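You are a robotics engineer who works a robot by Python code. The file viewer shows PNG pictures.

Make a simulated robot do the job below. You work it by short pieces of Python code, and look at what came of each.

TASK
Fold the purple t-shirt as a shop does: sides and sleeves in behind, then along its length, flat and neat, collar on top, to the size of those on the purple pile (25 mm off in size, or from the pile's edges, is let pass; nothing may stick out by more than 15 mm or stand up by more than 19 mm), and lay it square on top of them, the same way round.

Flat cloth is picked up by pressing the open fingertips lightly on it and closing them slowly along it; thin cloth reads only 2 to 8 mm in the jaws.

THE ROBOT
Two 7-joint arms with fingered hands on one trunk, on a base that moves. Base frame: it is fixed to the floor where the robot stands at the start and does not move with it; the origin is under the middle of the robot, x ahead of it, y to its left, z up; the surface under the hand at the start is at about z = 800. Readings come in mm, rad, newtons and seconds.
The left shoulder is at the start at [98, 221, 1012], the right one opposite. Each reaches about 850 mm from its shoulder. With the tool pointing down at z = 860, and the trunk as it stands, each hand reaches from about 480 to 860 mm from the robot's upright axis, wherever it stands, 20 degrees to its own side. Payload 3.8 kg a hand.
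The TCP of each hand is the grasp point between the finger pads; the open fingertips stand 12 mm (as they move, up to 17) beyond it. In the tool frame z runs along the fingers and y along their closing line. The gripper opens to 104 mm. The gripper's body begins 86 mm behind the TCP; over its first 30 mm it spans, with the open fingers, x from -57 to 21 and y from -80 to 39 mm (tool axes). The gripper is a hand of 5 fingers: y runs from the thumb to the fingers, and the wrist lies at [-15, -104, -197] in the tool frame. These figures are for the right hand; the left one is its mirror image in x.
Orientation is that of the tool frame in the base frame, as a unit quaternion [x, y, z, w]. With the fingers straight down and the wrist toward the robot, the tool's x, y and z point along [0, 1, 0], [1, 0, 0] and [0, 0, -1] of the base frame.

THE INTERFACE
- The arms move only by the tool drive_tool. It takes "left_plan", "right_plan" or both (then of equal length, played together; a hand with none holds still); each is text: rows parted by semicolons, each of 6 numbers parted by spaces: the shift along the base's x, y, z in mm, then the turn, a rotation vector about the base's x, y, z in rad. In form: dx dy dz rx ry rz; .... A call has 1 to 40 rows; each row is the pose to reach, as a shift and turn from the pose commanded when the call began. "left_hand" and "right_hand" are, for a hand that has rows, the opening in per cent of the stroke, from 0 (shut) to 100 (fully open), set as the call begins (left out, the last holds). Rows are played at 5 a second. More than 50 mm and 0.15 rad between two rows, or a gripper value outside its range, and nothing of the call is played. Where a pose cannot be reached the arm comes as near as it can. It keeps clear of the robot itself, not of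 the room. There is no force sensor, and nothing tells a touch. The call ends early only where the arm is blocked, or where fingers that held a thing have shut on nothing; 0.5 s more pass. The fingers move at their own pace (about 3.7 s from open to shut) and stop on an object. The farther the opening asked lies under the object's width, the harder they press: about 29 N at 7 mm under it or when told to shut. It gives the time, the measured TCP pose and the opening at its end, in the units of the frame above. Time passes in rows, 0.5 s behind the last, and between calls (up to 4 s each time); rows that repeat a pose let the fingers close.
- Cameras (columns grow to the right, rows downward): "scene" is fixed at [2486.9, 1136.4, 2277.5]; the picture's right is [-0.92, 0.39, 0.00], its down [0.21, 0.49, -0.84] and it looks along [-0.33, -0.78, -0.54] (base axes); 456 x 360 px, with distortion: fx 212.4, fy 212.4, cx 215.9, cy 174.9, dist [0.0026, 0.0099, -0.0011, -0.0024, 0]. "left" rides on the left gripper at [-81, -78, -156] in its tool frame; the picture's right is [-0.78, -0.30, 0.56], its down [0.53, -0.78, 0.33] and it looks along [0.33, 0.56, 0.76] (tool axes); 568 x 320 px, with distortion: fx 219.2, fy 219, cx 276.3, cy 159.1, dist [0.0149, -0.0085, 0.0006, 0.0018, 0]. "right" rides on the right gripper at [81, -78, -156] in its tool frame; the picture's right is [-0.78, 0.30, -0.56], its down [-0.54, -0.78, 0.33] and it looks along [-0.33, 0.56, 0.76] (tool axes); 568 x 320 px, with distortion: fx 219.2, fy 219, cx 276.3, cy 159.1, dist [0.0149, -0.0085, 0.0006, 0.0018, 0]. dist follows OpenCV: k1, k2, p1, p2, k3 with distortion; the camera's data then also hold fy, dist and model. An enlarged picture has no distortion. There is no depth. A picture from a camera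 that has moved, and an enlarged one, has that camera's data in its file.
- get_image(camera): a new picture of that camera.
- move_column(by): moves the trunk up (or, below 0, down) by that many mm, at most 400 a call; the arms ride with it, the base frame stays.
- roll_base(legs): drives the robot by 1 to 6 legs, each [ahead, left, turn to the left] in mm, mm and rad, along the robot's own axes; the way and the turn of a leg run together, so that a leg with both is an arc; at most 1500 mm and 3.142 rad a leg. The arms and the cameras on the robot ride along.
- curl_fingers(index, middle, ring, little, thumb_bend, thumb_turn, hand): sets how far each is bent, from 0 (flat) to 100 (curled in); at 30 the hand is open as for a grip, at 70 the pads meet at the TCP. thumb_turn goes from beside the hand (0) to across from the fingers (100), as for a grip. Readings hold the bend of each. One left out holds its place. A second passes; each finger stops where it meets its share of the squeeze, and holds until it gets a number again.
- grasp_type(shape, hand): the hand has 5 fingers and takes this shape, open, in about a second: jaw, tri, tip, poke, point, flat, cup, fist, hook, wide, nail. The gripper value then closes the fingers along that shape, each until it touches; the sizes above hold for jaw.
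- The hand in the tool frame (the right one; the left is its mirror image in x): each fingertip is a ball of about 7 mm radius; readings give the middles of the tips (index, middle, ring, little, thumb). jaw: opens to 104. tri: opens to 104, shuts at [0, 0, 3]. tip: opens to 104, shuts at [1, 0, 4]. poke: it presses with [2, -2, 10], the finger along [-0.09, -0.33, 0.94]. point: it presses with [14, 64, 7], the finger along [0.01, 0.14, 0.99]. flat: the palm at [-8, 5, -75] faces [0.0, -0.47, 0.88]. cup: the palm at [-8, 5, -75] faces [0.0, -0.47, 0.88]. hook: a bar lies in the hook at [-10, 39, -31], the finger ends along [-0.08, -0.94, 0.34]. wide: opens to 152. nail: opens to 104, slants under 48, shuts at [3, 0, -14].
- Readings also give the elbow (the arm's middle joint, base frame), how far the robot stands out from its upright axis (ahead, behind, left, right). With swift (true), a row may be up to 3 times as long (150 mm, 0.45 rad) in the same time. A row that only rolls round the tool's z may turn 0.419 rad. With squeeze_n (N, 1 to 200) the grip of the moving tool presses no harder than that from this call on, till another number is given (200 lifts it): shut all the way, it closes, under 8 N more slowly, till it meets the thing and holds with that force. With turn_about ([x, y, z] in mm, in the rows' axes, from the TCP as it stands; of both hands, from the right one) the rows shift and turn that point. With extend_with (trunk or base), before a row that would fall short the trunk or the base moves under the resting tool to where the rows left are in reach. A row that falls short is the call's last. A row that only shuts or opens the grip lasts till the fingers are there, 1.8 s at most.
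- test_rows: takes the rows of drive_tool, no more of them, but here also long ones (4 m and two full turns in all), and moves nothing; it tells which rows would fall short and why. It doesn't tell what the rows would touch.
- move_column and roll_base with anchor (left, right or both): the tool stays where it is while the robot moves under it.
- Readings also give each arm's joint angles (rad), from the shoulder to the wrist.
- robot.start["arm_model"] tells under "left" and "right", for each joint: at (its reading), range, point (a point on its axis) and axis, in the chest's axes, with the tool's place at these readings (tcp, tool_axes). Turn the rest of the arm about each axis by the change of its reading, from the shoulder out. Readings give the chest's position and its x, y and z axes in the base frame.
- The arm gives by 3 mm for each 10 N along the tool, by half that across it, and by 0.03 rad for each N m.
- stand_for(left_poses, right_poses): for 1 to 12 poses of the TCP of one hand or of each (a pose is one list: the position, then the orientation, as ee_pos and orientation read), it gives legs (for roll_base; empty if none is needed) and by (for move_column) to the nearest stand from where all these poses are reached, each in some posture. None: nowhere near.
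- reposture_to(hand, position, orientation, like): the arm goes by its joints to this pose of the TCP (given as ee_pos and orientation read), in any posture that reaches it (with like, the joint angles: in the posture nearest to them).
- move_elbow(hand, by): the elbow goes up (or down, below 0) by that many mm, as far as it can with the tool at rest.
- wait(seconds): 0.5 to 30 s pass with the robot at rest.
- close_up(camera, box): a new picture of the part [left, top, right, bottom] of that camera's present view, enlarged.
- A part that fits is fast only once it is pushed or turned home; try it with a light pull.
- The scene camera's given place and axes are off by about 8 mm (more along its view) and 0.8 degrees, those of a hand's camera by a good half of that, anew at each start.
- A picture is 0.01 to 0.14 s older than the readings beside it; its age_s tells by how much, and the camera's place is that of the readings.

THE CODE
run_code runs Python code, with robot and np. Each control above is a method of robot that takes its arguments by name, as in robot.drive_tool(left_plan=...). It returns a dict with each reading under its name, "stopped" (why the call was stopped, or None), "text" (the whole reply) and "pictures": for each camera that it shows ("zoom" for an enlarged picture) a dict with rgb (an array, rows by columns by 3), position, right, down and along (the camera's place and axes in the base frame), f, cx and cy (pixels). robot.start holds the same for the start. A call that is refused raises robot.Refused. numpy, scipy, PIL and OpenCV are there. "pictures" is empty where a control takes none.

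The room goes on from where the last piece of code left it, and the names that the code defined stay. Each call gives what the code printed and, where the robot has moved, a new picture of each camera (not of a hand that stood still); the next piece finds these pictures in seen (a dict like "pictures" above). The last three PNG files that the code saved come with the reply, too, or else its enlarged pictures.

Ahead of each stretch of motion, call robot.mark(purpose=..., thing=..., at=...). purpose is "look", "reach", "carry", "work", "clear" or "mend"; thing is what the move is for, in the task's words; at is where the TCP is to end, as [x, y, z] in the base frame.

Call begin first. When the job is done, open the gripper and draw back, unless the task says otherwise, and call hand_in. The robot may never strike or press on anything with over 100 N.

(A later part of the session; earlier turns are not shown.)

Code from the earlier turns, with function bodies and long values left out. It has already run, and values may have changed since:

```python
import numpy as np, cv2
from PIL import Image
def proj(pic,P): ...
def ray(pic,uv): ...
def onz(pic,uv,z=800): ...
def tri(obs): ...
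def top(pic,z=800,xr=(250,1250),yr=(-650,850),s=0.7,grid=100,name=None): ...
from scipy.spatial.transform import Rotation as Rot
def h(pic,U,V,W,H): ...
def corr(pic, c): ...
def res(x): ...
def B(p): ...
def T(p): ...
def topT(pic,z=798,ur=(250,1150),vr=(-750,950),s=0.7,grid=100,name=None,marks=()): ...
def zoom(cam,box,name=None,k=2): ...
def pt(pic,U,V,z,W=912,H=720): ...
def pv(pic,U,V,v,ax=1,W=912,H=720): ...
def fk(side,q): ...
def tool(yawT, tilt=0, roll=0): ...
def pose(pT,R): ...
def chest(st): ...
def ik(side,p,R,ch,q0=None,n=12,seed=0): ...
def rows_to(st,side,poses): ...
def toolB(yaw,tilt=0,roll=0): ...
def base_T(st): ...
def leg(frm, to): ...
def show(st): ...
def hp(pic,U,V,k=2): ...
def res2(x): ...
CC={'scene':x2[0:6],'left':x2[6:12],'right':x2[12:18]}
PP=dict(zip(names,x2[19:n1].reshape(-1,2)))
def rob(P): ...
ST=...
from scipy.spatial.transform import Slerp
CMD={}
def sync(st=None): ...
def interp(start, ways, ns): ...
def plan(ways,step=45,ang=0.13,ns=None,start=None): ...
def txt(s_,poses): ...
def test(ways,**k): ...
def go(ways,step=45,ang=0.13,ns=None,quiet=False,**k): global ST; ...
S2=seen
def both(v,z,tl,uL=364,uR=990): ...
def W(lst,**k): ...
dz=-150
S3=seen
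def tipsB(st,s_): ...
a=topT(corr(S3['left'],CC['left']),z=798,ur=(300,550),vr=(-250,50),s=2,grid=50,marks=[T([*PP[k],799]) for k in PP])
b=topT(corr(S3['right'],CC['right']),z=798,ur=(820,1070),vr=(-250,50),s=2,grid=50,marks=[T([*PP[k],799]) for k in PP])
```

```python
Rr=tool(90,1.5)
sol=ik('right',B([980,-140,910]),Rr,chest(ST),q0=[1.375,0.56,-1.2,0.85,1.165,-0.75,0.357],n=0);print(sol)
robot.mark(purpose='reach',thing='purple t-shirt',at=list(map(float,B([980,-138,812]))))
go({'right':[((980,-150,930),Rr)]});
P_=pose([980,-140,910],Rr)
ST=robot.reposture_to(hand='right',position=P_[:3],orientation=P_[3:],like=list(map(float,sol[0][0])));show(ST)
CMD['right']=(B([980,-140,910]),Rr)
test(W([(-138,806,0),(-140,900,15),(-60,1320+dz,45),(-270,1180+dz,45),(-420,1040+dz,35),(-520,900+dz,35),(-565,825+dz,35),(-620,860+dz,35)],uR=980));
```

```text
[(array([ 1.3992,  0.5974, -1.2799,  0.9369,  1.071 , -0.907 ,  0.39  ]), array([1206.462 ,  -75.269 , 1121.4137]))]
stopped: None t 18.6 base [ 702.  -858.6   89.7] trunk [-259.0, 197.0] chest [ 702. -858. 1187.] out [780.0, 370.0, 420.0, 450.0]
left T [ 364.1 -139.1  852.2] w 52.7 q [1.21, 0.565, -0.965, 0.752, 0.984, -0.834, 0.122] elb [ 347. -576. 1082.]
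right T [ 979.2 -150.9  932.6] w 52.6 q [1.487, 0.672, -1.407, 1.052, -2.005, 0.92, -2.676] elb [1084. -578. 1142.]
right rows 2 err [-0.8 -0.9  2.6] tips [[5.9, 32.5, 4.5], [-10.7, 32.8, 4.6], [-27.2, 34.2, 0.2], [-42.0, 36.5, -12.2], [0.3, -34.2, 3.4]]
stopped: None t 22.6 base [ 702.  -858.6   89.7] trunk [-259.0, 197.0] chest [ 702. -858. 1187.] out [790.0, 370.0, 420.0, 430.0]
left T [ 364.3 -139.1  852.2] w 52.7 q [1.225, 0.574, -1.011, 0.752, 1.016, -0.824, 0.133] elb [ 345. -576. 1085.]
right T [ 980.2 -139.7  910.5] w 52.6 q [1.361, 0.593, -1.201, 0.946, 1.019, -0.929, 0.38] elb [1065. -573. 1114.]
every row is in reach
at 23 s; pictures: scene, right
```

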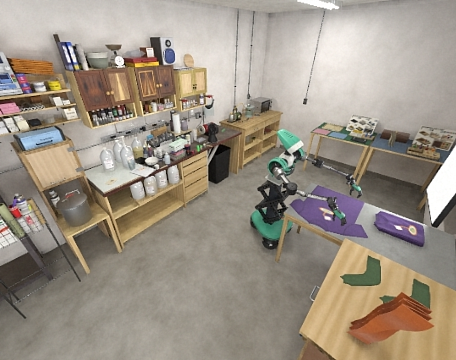

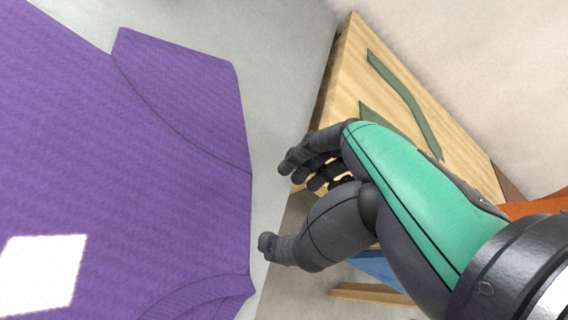

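```python
S4=seen
def P2(L,R,tl=1.5,yaw=90): return {'left':[(p,tool(yaw,tl)) for p in L],'right':[(p,tool(yaw,tl)) for p in R]}
go(P2([(364,-134,830),(364,-134,815)],[(980,-138,835),(980,-138,815)]),step=[40,10]);
S5=seen
a=topT(corr(S5['left'],CC['left']),z=798,ur=(300,550),vr=(-250,50),s=2,grid=50,marks=[T([*PP[k],799]) for k in PP]+list(T(tipsB(ST,'left'))));
b=topT(corr(S5['right'],CC['right']),z=798,ur=(820,1070),vr=(-250,50),s=2,grid=50,marks=[T([*PP[k],799]) for k in PP]+list(T(tipsB(ST,'right'))));
Image.fromarray(np.hstack([a,b])).save('c.png')
zoom('left',[220,120,380,260],'a.png');zoom('right',[190,130,350,270],'b.png');
```

```text
stopped: None t 24.0 base [ 702.  -858.6   89.7] trunk [-259.0, 197.0] chest [ 702. -858. 1187.] out [790.0, 370.0, 410.0, 400.0]
left T [ 364.3 -134.6  817.3] w 52.7 q [1.215, 0.482, -0.993, 0.574, 1.042, -0.737, 0.033] elb [ 369. -567. 1078.]
right T [ 980.2 -138.   815. ] w 52.6 q [1.243, 0.468, -1.19, 0.712, 1.009, -0.737, 0.288] elb [1032. -568. 1079.]
left rows 4 err [ 0.3 -0.6  2.3] tips [[-6.6, 33.5, 3.8], [10.4, 33.0, 3.9], [27.3, 33.9, -0.1], [42.7, 35.7, -12.0], [0.3, -33.9, 2.5]]
right rows 4 err [0.2 0.  0. ] tips [[5.9, 32.5, 4.5], [-10.7, 32.8, 4.6], [-27.2, 34.2, 0.2], [-42.0, 36.5, -12.2], [0.3, -34.2, 3.4]]
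at 24 s; pictures: scene, right, left, c.png, a.png, b.png
```

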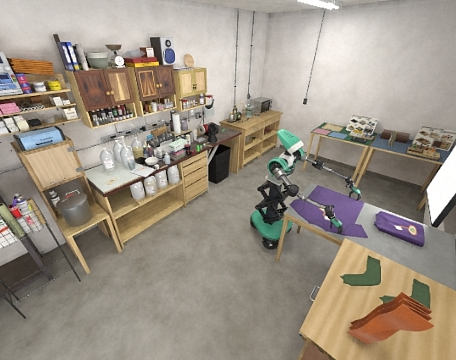

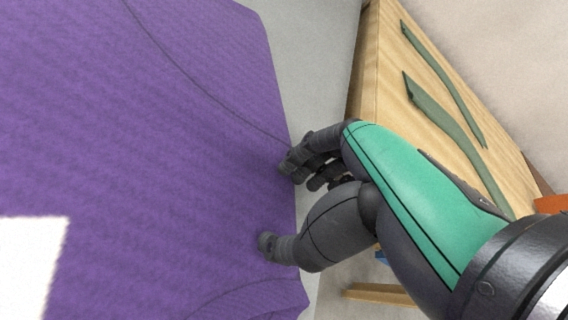

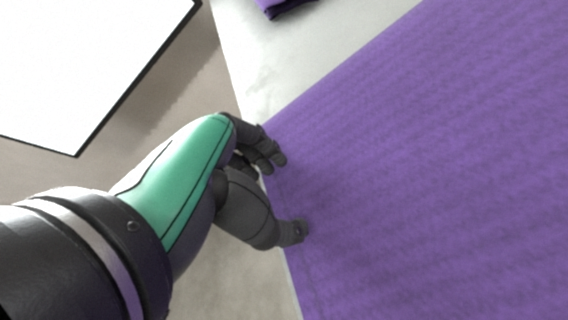

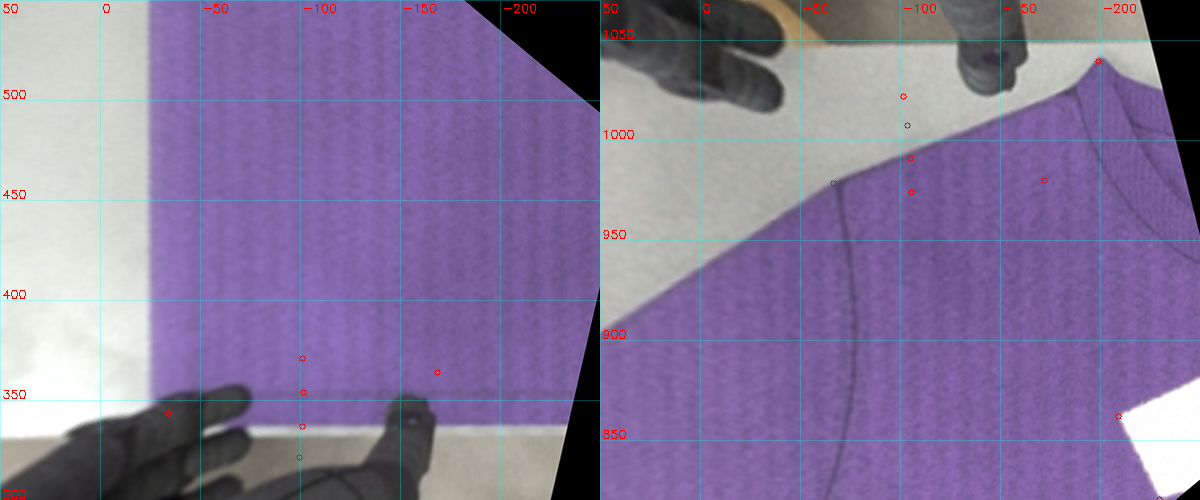

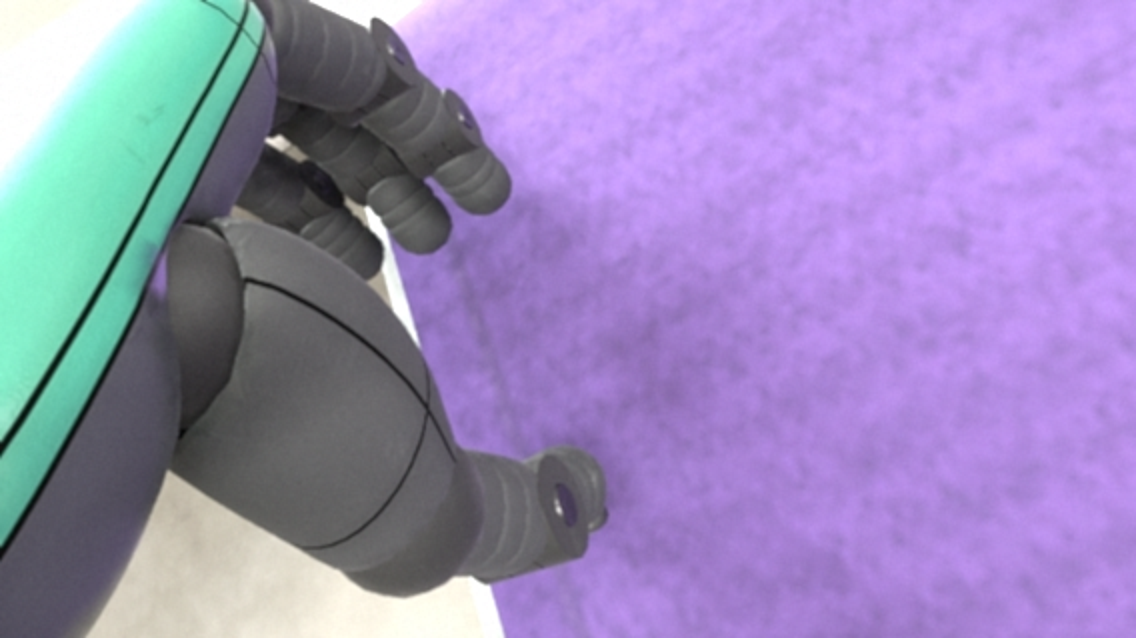

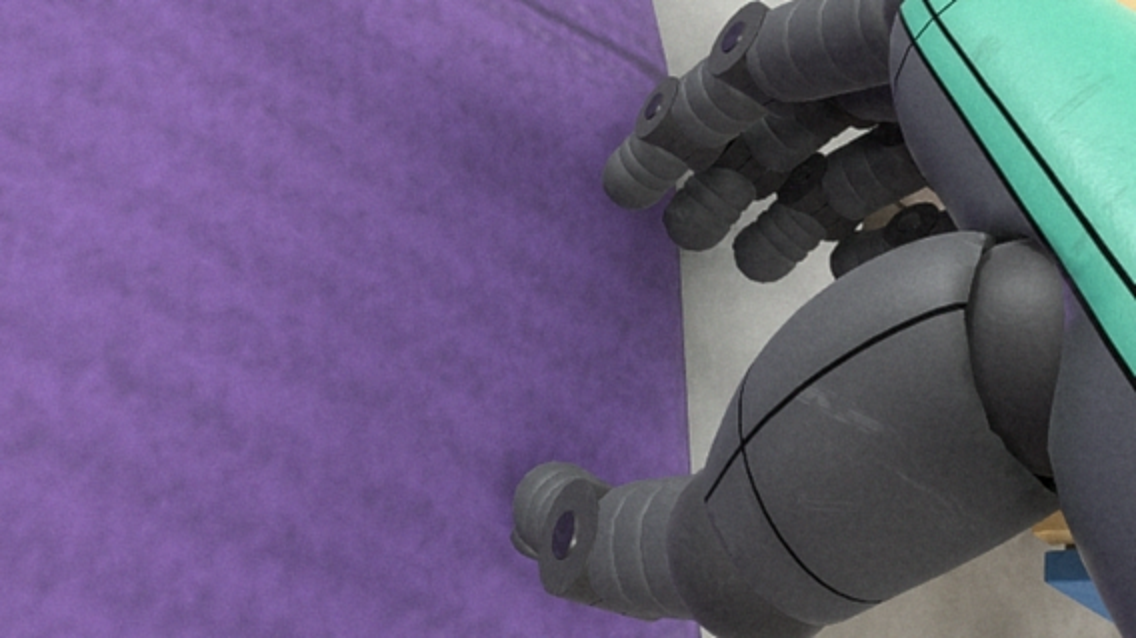

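```python
def rd(st):
    for s_ in ('left','right'):
        print(s_,T(st[s_+'_ee_pos']).round(1),'lag',T(np.array(st[s_+'_ee_pos'])-CMD[s_][0]).round(1),'w',st[s_+'_width'],'rot',np.round(T(Rot.from_matrix(Rot.from_quat(st[s_+'_orientation']).as_matrix()@CMD[s_][1].T).as_rotvec()),3),'tipz',(tipsB(st,s_)[:,2]-7).round(1),st[s_+'_bend'])
rd(ST)
go(P2([(364,-134,807)],[(980,-138,809)]),step=4,quiet=True);rd(ST)
```

```text
left [ 364.3 -134.6  817.3] lag [ 0.3 -0.6  2.3] w 52.7 rot [ 0.004 -0.001  0.002] tipz [807.5 807.4 811.4 823.4 806.8] [49.0, 50.0, 50.0, 50.0, 50.0, 100.0]
right [ 980.2 -138.   815. ] lag [0.2 0.  0. ] w 52.6 rot [0.    0.    0.004] tipz [804.4 804.3 808.7 821.2 803.7] [49.0, 50.0, 50.0, 50.0, 50.0, 100.0]
left [ 364.9 -134.1  812.3] lag [ 0.9 -0.1  5.3] w 52.6 rot [ 0.004 -0.003  0.002] tipz [802.5 802.4 806.4 818.3 801. ] [49.0, 50.0, 50.0, 50.0, 50.0, 100.0]
right [ 980.2 -138.1  809.9] lag [ 0.2 -0.1  0.9] w 52.4 rot [ 0.002 -0.     0.006] tipz [799.3 799.2 803.7 816.1 798.5] [49.0, 50.0, 50.0, 50.0, 50.0, 100.0]
at 25 s; pictures: scene, right, left
```

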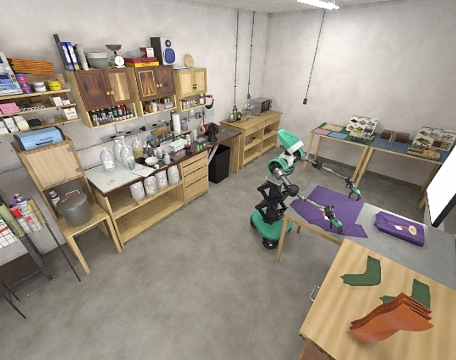

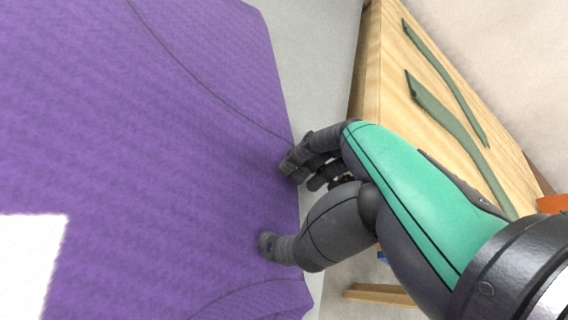

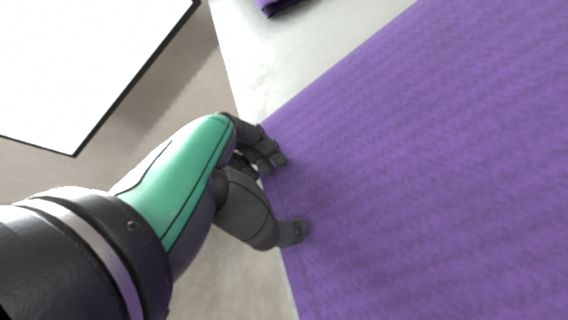

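```python
robot.mark(purpose='work',thing='purple t-shirt',at=list(map(float,B([364,-134,812]))))
go(P2([(364,-134,807)]*3,[(980,-138,807)]*3),ns=[1,1,1],quiet=True,left_hand=0,right_hand=0);rd(ST);print(ST['t'])
zoom('left',[200,100,400,270],'a.png');zoom('right',[170,110,370,280],'b.png');zoom('scene',[280,175,380,254],'c.png');
```

```text
left [ 365.1 -134.6  812.4] lag [ 1.1 -0.6  5.4] w 29.4 rot [ 0.002 -0.002  0.002] tipz [801.6 801.3 804.9 818.  802.1] [61.0, 60.0, 60.0, 61.0, 55.0, 100.0]
right [ 979.8 -138.   809.4] lag [-0.2  0.   2.4] w 28.4 rot [0.001 0.    0.006] tipz [797.6 799.1 803.5 815.2 799.7] [62.0, 61.0, 61.0, 61.0, 56.0, 100.0]
25.9
at 27 s; pictures: scene, right, left, a.png, b.png, c.png
```

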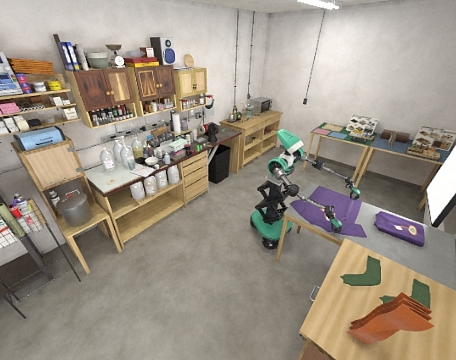

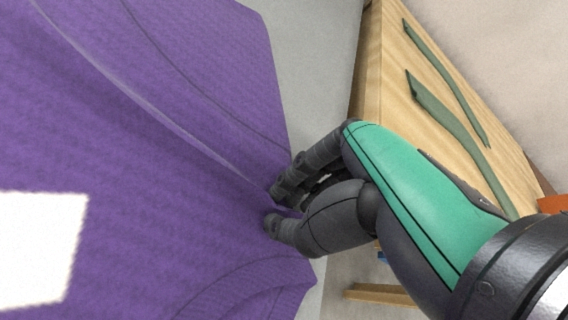

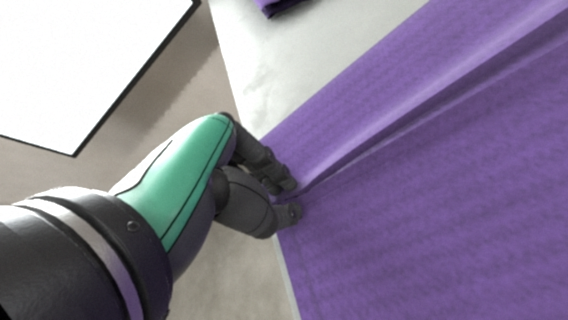

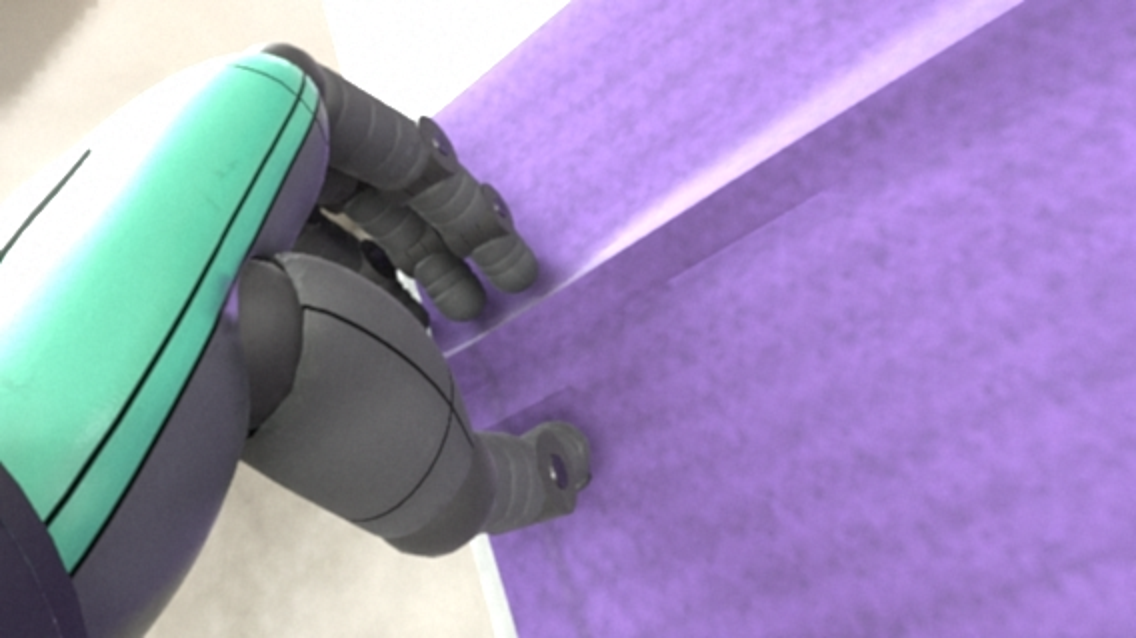

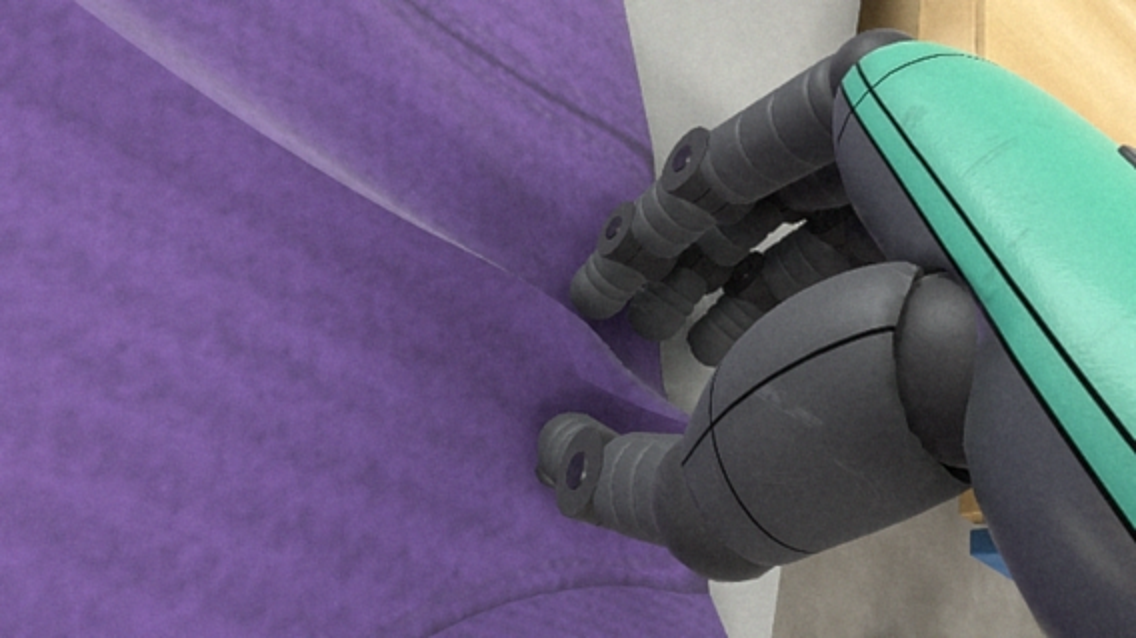

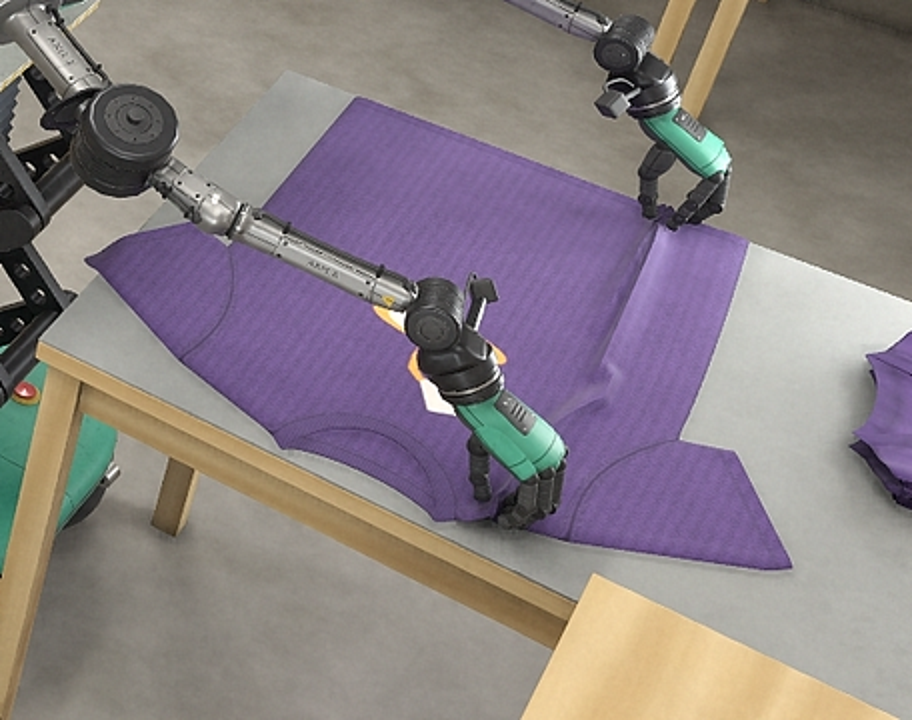

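```python
ST=robot.wait(seconds=1.0);rd(ST);print(ST['t'],ST['left_fingertips'],ST['right_fingertips'])
zoom('left',[200,100,400,270],'a.png');zoom('right',[170,110,370,280],'b.png');zoom('scene',[280,175,380,254],'c.png');
```

```text
left [ 365.4 -134.3  812.8] lag [ 1.4 -0.3  5.8] w 0.0 rot [ 0.006 -0.001  0.002] tipz [802.4 802.3 805.4 818.5 801.6] [69.0, 71.0, 72.0, 72.0, 68.0, 100.0]
right [ 980.  -137.4  809.5] lag [0.  0.6 2.5] w 0.0 rot [ 0.002 -0.     0.006] tipz [798.4 798.5 801.7 814.4 797.9] [70.0, 71.0, 71.0, 72.0, 69.0, 100.0]
28.5 [[-7.2, 2.9, 3.5], [13.2, 1.0, 3.5], [26.8, -0.1, 0.4], [43.0, 1.8, -12.7], [0.4, -10.7, 3.9]] [[6.5, 2.6, 4.2], [-8.6, 2.1, 4.1], [-28.1, -0.2, 0.8], [-42.1, 1.1, -11.9], [0.8, -12.8, 4.2]]
at 28 s; pictures: scene, right, left, a.png, b.png, c.png
```

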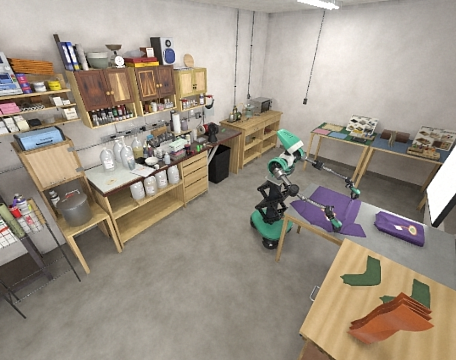

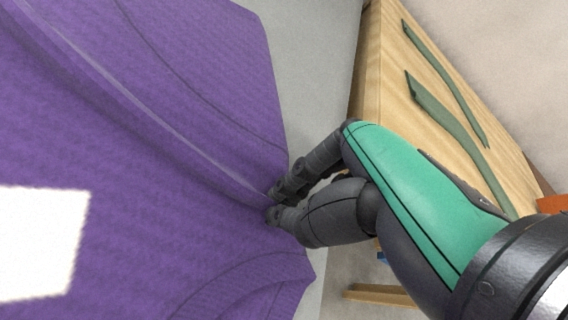

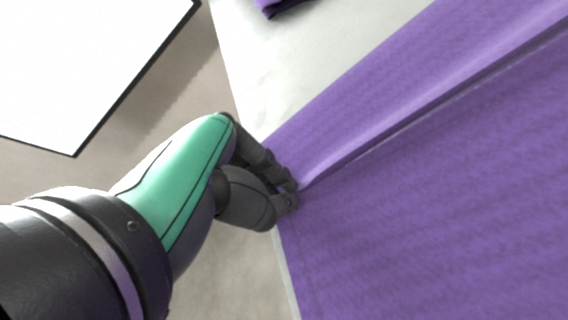

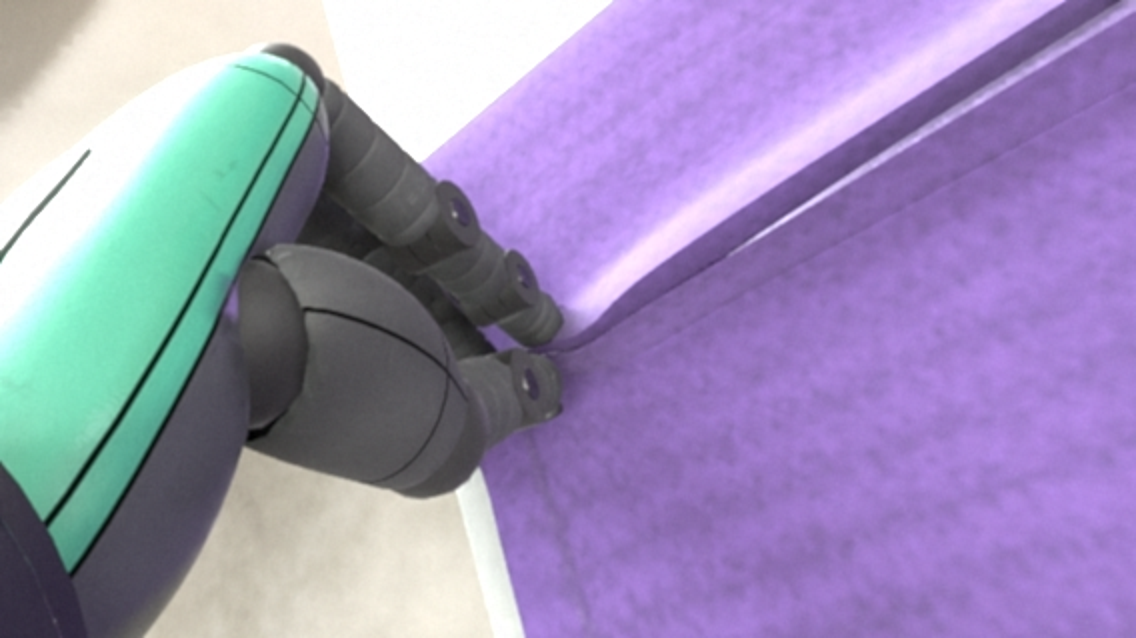

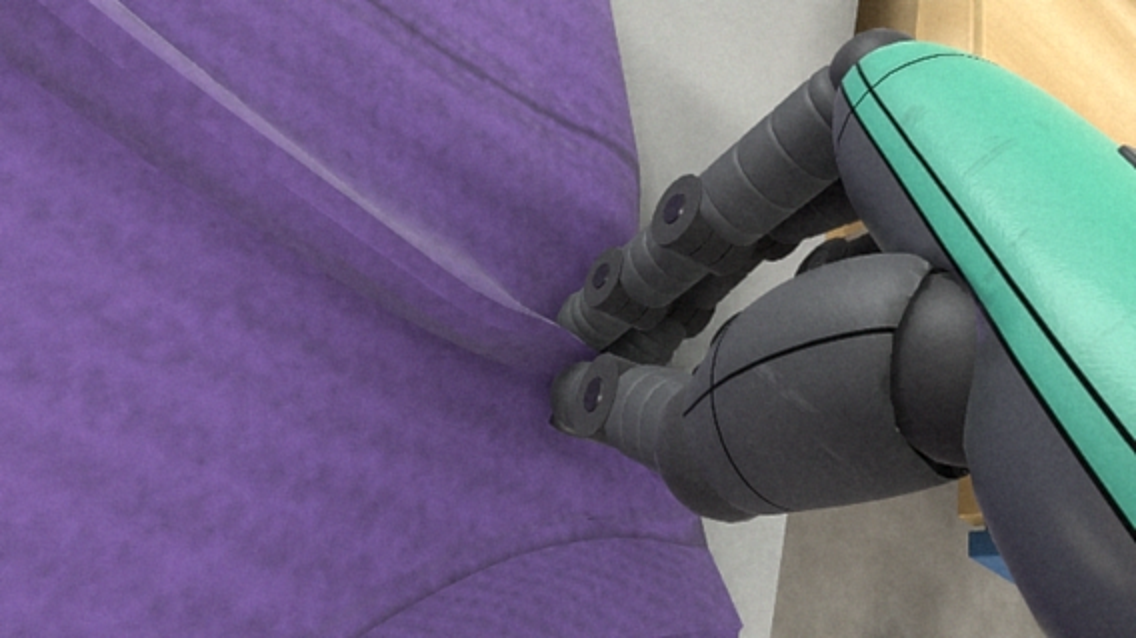

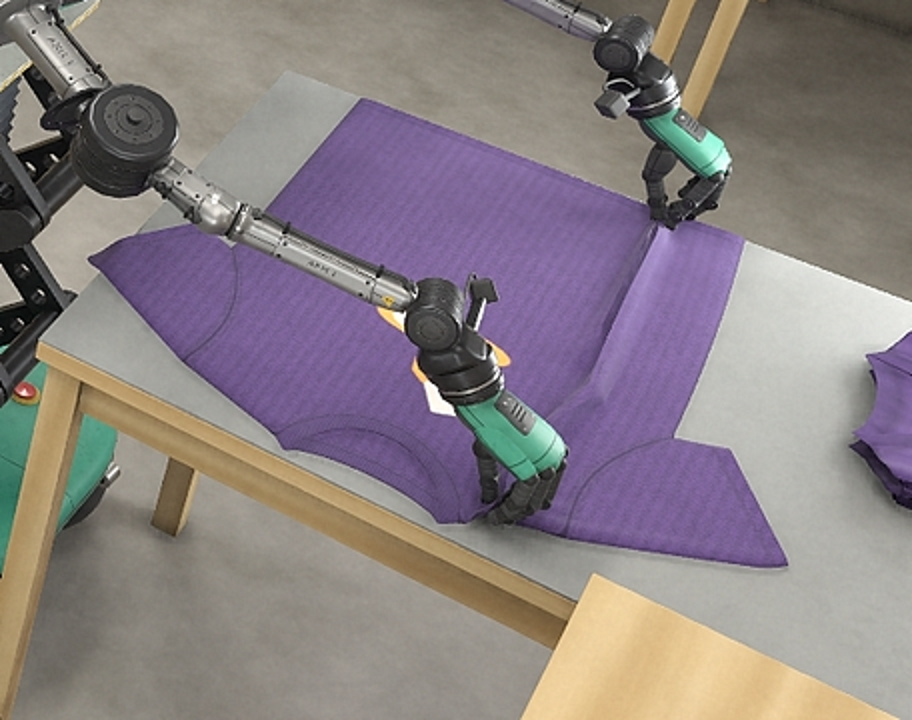

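```python
robot.mark(purpose='work',thing='purple t-shirt',at=list(map(float,B([363,-135,890]))))
go(P2([(364,-134,830),(363,-135,890)],[(980,-138,830),(981,-137,890)],tl=5),step=[12,25],quiet=True);rd(ST);print(ST['t'],ST['left_fingertips'],ST['right_fingertips'])
zoom('left',[160,60,440,300],'a.png');zoom('right',[130,60,410,300],'b.png');zoom('scene',[280,170,380,249],'c.png');
```

```text
left [ 363.  -135.8  892.3] lag [ 0.  -0.8  2.3] w 0.0 rot [ 0.005 -0.002  0.   ] tipz [882.1 881.3 884.8 898.  881.9] [70.0, 71.0, 72.0, 72.0, 69.0, 100.0]
right [ 981.3 -136.9  890. ] lag [0.3 0.1 0. ] w 0.0 rot [ 0.002 -0.003  0.002] tipz [879.  879.1 882.3 895.1 877.7] [70.0, 71.0, 71.0, 72.0, 69.0, 100.0]
29.9 [[-7.2, 2.9, 3.5], [13.5, 2.1, 4.2], [26.8, -0.1, 0.4], [43.0, 1.8, -12.7], [2.3, -9.5, 2.5]] [[6.5, 2.6, 4.2], [-8.6, 2.1, 4.1], [-28.1, -0.2, 0.8], [-42.1, 1.1, -11.9], [0.8, -12.8, 4.2]]
at 30 s; pictures: scene, right, left, a.png, b.png, c.png
```

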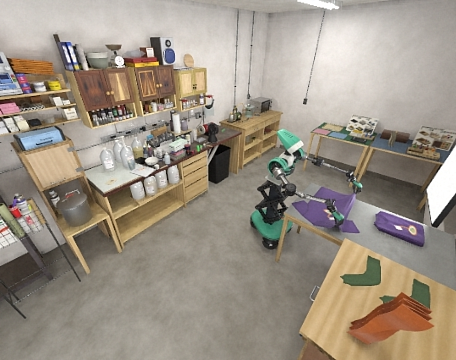

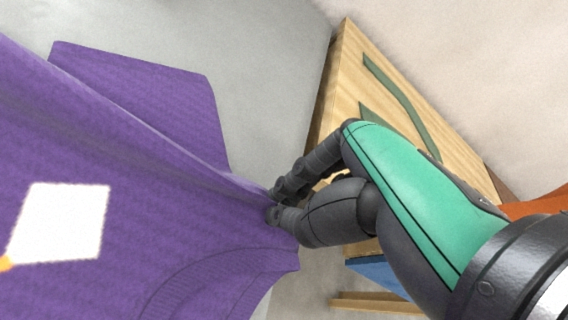

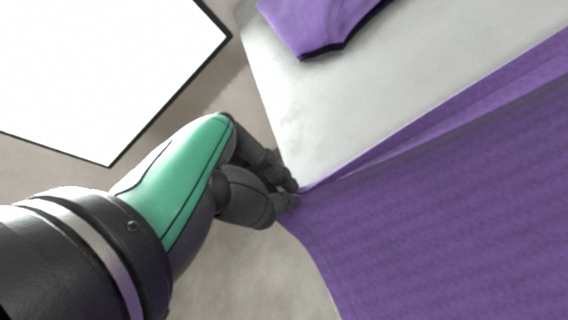

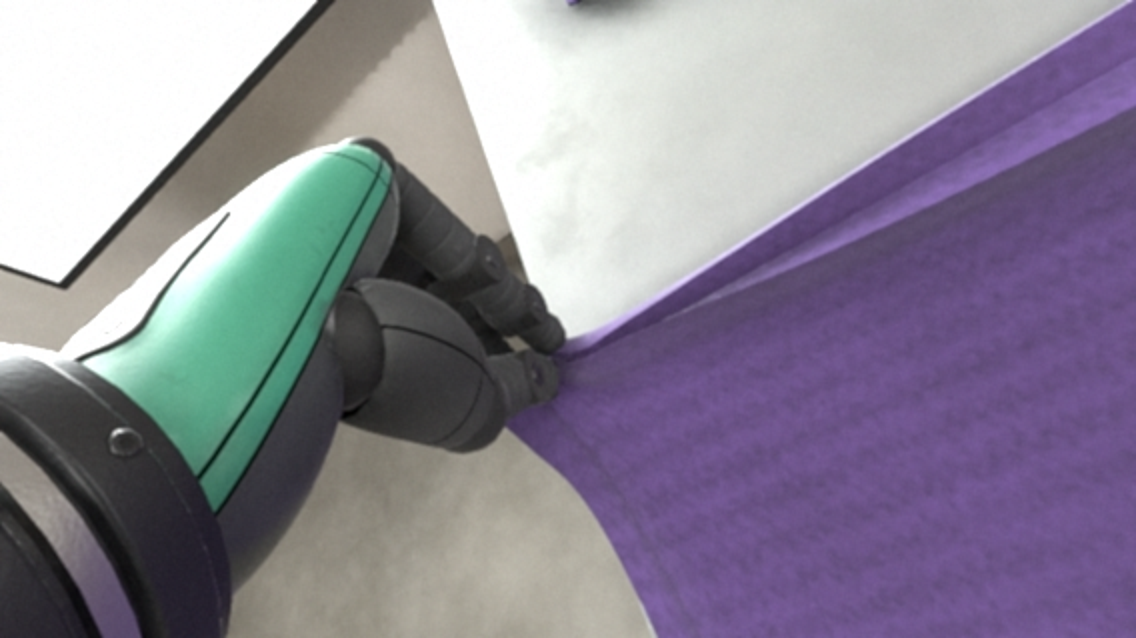

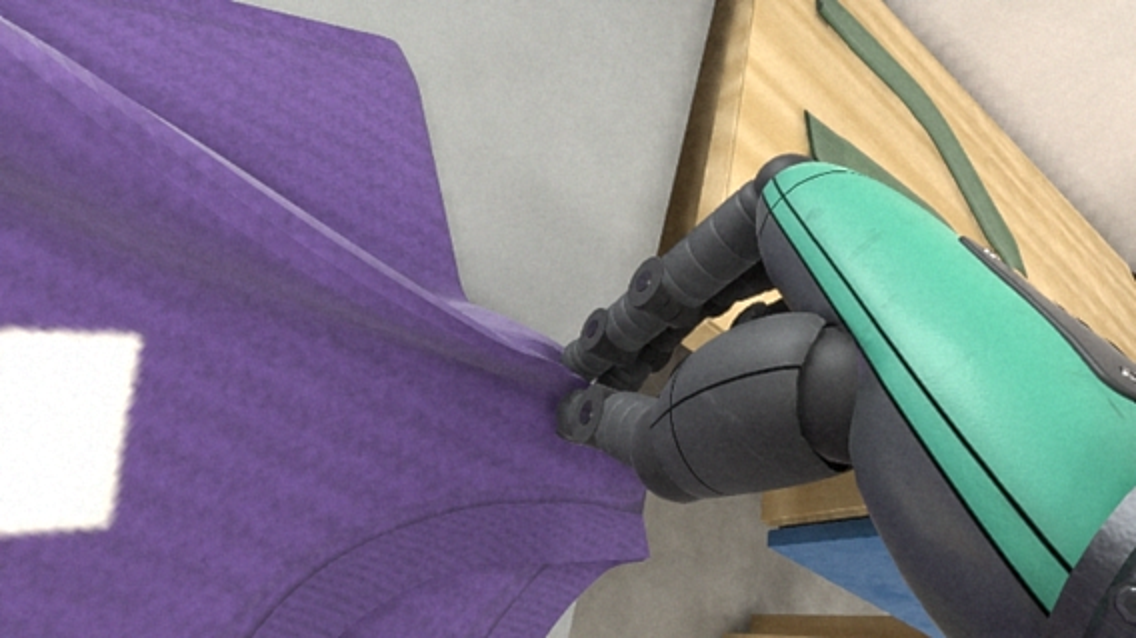

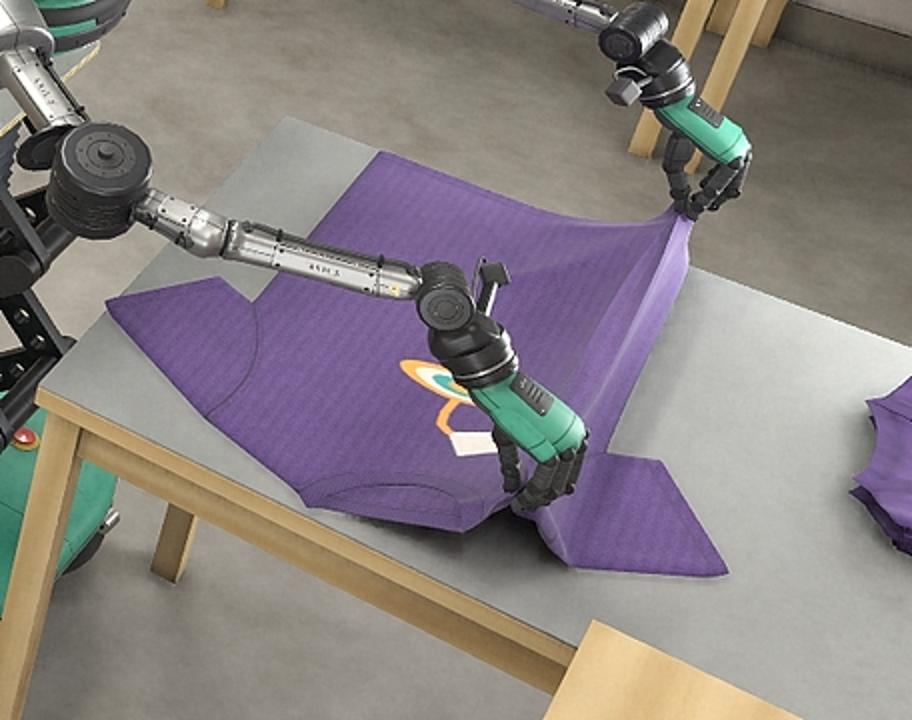

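```python
def H(lst,uL=363,uR=981,dv=2):
    return {'left':[((uL,v+dv,z-1),tool(90,tl)) for v,z,tl in lst],'right':[((uR,v,z),tool(90,tl)) for v,z,tl in lst]}
robot.mark(purpose='work',thing='purple t-shirt',at=list(map(float,B([363,-60,1320]))))
go(H([(-120,960,15),(-62,1150,40)],uL=362,uR=982),step=30,quiet=True);rd(ST)
c0={s_:CMD[s_] for s_ in CMD};m0={s_:np.array(ST[s_+'_ee_pos']) for s_ in CMD}
ST=robot.move_column(by=175);show(ST);print(ST['text'][-100:])
for s_ in CMD: print(T(np.array(ST[s_+'_ee_pos'])-m0[s_]).round(1), ST[s_+'_orientation'],Rot.from_matrix(CMD[s_][1]).as_quat())
zoom('scene',[280,120,420,255],'c.png');
```

```text
left [ 362.7  -59.9 1150.8] lag [0.7 0.1 1.8] w 0.0 rot [-0.  0. -0.] tipz [1143.  1141.9 1143.4 1154.7 1135.8] [70.0, 71.0, 72.0, 72.0, 70.0, 100.0]
right [ 982.5  -62.1 1150.3] lag [ 0.5 -0.1  0.3] w 0.0 rot [-0.006  0.002  0.004] tipz [1141.5 1140.3 1144.  1153.1 1132.7] [69.0, 71.0, 72.0, 72.0, 69.0, 100.0]
stopped: None t 36.0 base [ 702.  -858.6   89.7] trunk [-434.0, 22.0] chest [ 702. -887. 1364.] out [820.0, 370.0, 410.0, 390.0]
left T [ 362.7  -59.5 1324.4] w 0.0 q [1.267, 0.449, -0.473, 0.789, 0.651, -0.599, -0.021] elb [ 368. -581. 1309.]
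right T [ 982.4  -61.5 1323. ] w 0.0 q [1.253, 0.401, -0.578, 0.888, 0.49, -0.634, 0.234] elb [1025. -580. 1302.]
1, 1364.5]
chest axes: [[-0.4109, 0.9117, -0.0026], [-0.9117, -0.4109, 0.0], [-0.0011, 0.0024, 1.0]]
[ -0.    0.4 173.6] [-0.199, 0.918, 0.336, -0.076] [-0.2002  0.9181  0.3342 -0.0729]
[ -0.2   0.6 172.7] [-0.2, 0.918, 0.335, -0.072] [-0.2002  0.9181  0.3342 -0.0729]
at 36 s; pictures: scene, right, left, c.png
```

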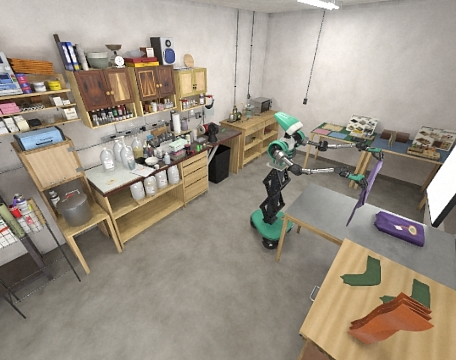

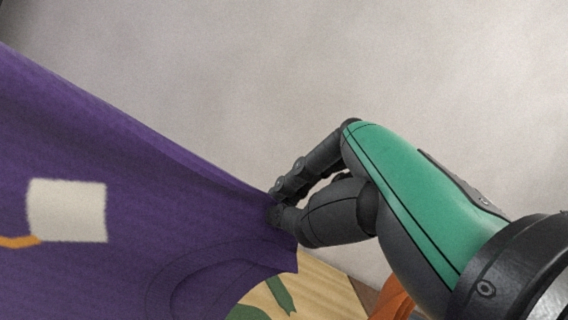

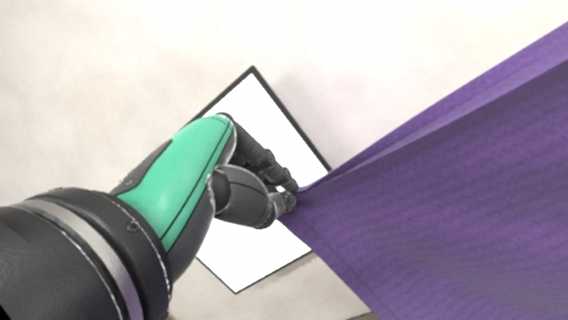

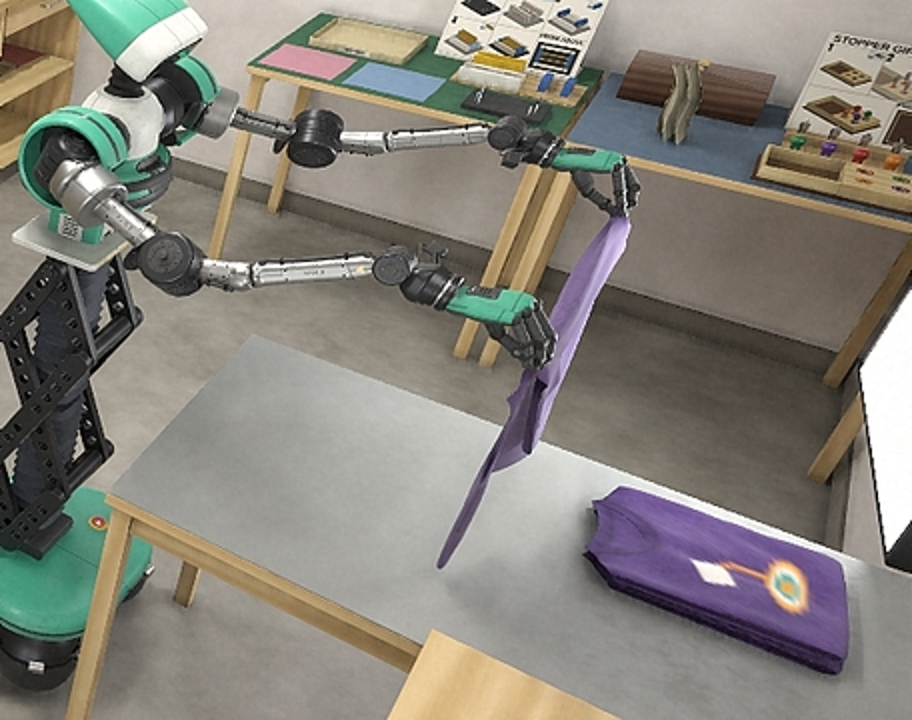

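```python
CMD['left']=(B([362,-59.5,1323]),tool(90,40));CMD['right']=(B([982,-61.5,1323]),tool(90,40))
zz=corr(zoom('scene',[325,140,401,235],'c.png'),CC['scene'])
zc=corr(zoom('scene',[280,120,420,255]),CC['scene'])
for z in (797,810,825,840): print(z,pt(zc,441,568,z))
for u in (760,800,866): print(u,pv(zc,441,568,u,ax=0),pv(zc,492,472,u,ax=0))
path=[(-100,1305,40),(-170,1262,38),(-270,1185,35),(-360,1100,32),(-440,1010,32),(-500,930,32),(-545,865,35),(-572,826,35)]
test(H(path+[(-620,860,35)],uL=362,uR=982));
```

```text
797 [846. -76. 797.]
810 [862. -76. 810.]
825 [882. -75. 825.]
840 [901. -74. 840.]
760 [760. -79. 729.] [760. -68. 966.]
800 [800. -77. 761.] [800. -67. 993.]
866 [866. -75. 813.] [ 866.  -65. 1037.]
every row is in reach
at 37 s; pictures: scene, c.png
```

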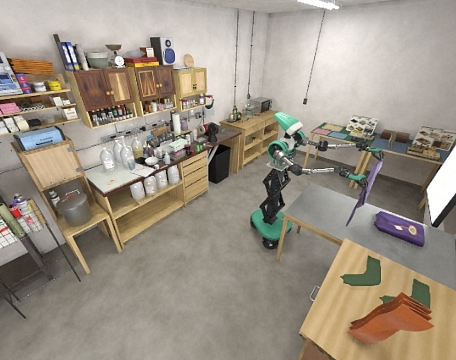

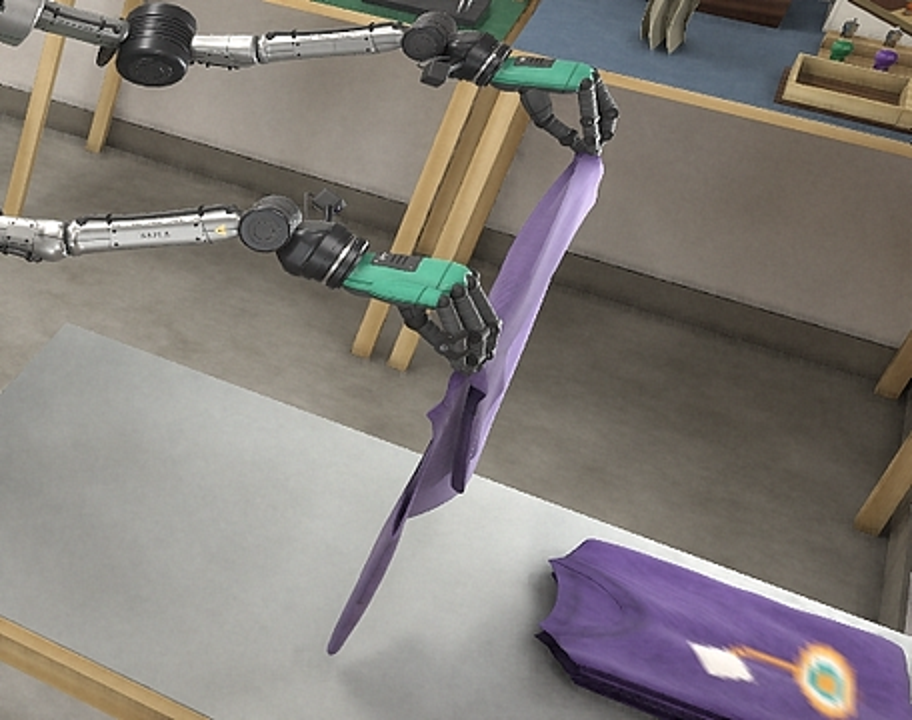

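```python
def caten(L,mu,n=200):
    s0=np.linspace(0.5,L,n);a=mu*s0;l=L-s0
    return s0+a*np.arcsinh(l/a),np.sqrt(a*a+l*l)-a
def resample(P,step):
    P=np.asarray(P,float);d=np.r_[0,np.cumsum(np.linalg.norm(np.diff(P,axis=0),axis=1))];n=max(1,int(np.ceil(d[-1]/step)))
    t=np.linspace(0,d[-1],n+1);return np.stack([np.interp(t,d,P[:,i]) for i in range(P.shape[1])],1)
X,hh=caten(505,0.37)
vv=-42-X*(530/505); zz_=799+hh; zz_=np.maximum(zz_,826)
LAY=resample(np.c_[vv,zz_],28);print(LAY.round(0).tolist())
tl=np.interp(LAY[:,0],[-572,-500,-300,-42],[35,32,35,50])
lay=[(v,z,t) for (v,z),t in zip(LAY,tl)]
pre=[(-45,1325,47),(-28,1322,53),(-30,1314,53)]
test(H(pre+lay[::3]+[lay[-1]],uL=362,uR=982));
```

```text
[[-44.0, 1303.0], [-70.0, 1292.0], [-95.0, 1280.0], [-119.0, 1266.0], [-144.0, 1252.0], [-167.0, 1238.0], [-191.0, 1222.0], [-214.0, 1207.0], [-237.0, 1191.0], [-260.0, 1174.0], [-282.0, 1157.0], [-304.0, 1140.0], [-325.0, 1122.0], [-347.0, 1104.0], [-368.0, 1086.0], [-388.0, 1067.0], [-408.0, 1047.0], [-428.0, 1027.0], [-447.0, 1007.0], [-466.0, 986.0], [-484.0, 965.0], [-501.0, 943.0], [-518.0, 920.0], [-533.0, 897.0], [-547.0, 872.0], [-559.0, 847.0], [-572.0, 826.0]]
every row is in reach
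at 37 s; pictures: scene
```

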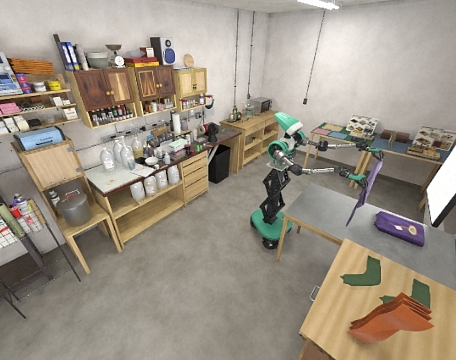

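```python
robot.mark(purpose='work',thing='purple t-shirt',at=list(map(float,B([362,-572,826]))))
w=H(pre+lay[:15],uL=362,uR=982)
go(w,ns=[1]*len(w['left']),quiet=True);rd(ST)
zoom('scene',[275,135,395,255],'c.png');
```

```text
left [ 362.3 -367.1 1087.5] lag [ 0.3 -1.5  2.9] w 0.0 rot [ 0.009 -0.003  0.002] tipz [1079.3 1077.5 1080.  1091.8 1073.1] [70.0, 71.0, 72.0, 72.0, 70.0, 100.0]
right [ 982.7 -369.3 1087.4] lag [ 0.7 -1.6  1.8] w 0.0 rot [ 0.003  0.002 -0.003] tipz [1078.2 1077.  1081.  1090.8 1070.5] [69.0, 71.0, 72.0, 72.0, 69.0, 100.0]
at 42 s; pictures: scene, right, left, c.png
```

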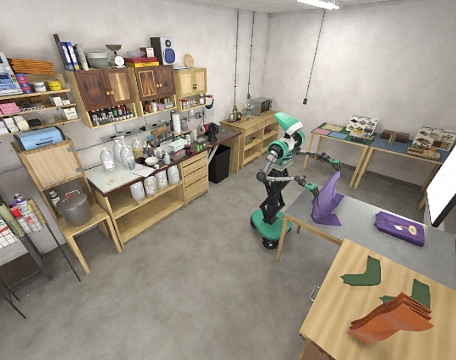

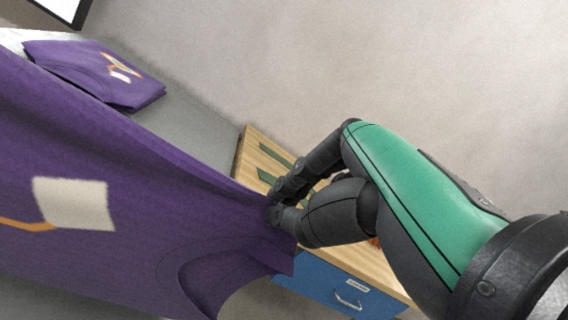

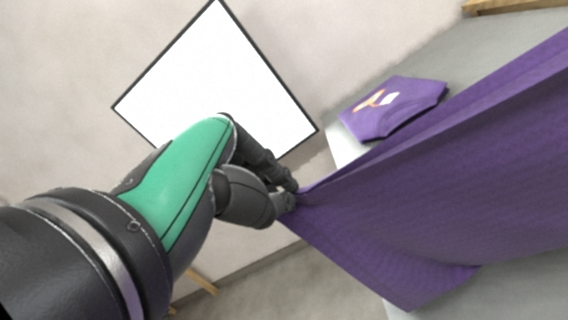

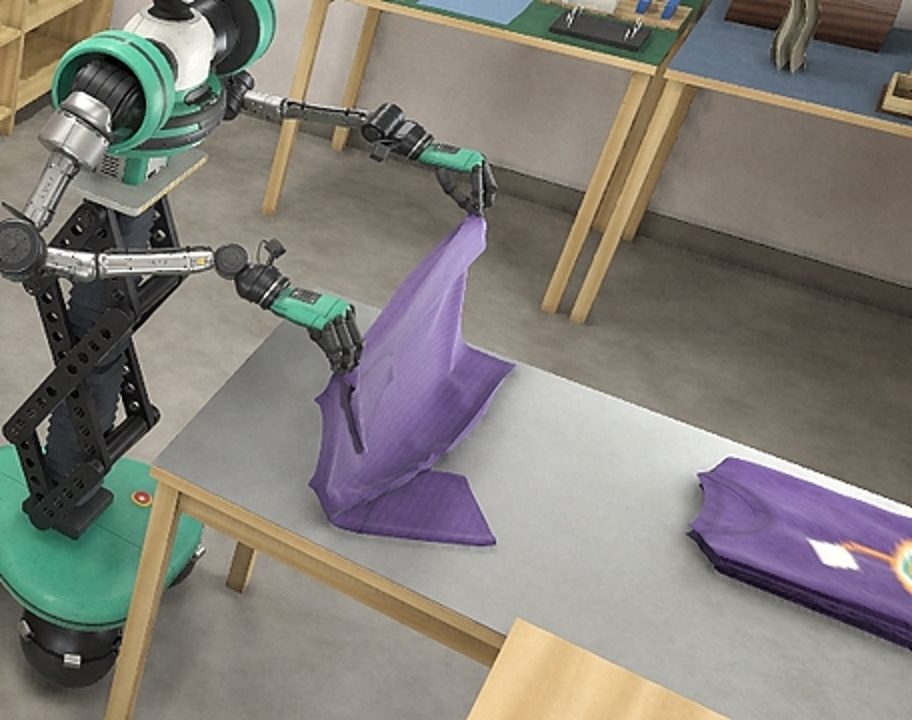

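```python
zc=corr(zoom('scene',[295,170,371,240],'c.png'),CC['scene'])
topT(zc,z=798,ur=(300,1100),vr=(-650,150),s=1,name='a.png');
zoom('left',[300,120,568,320],'b.png');
```

```text
at 42 s; pictures: c.png, a.png, b.png
```

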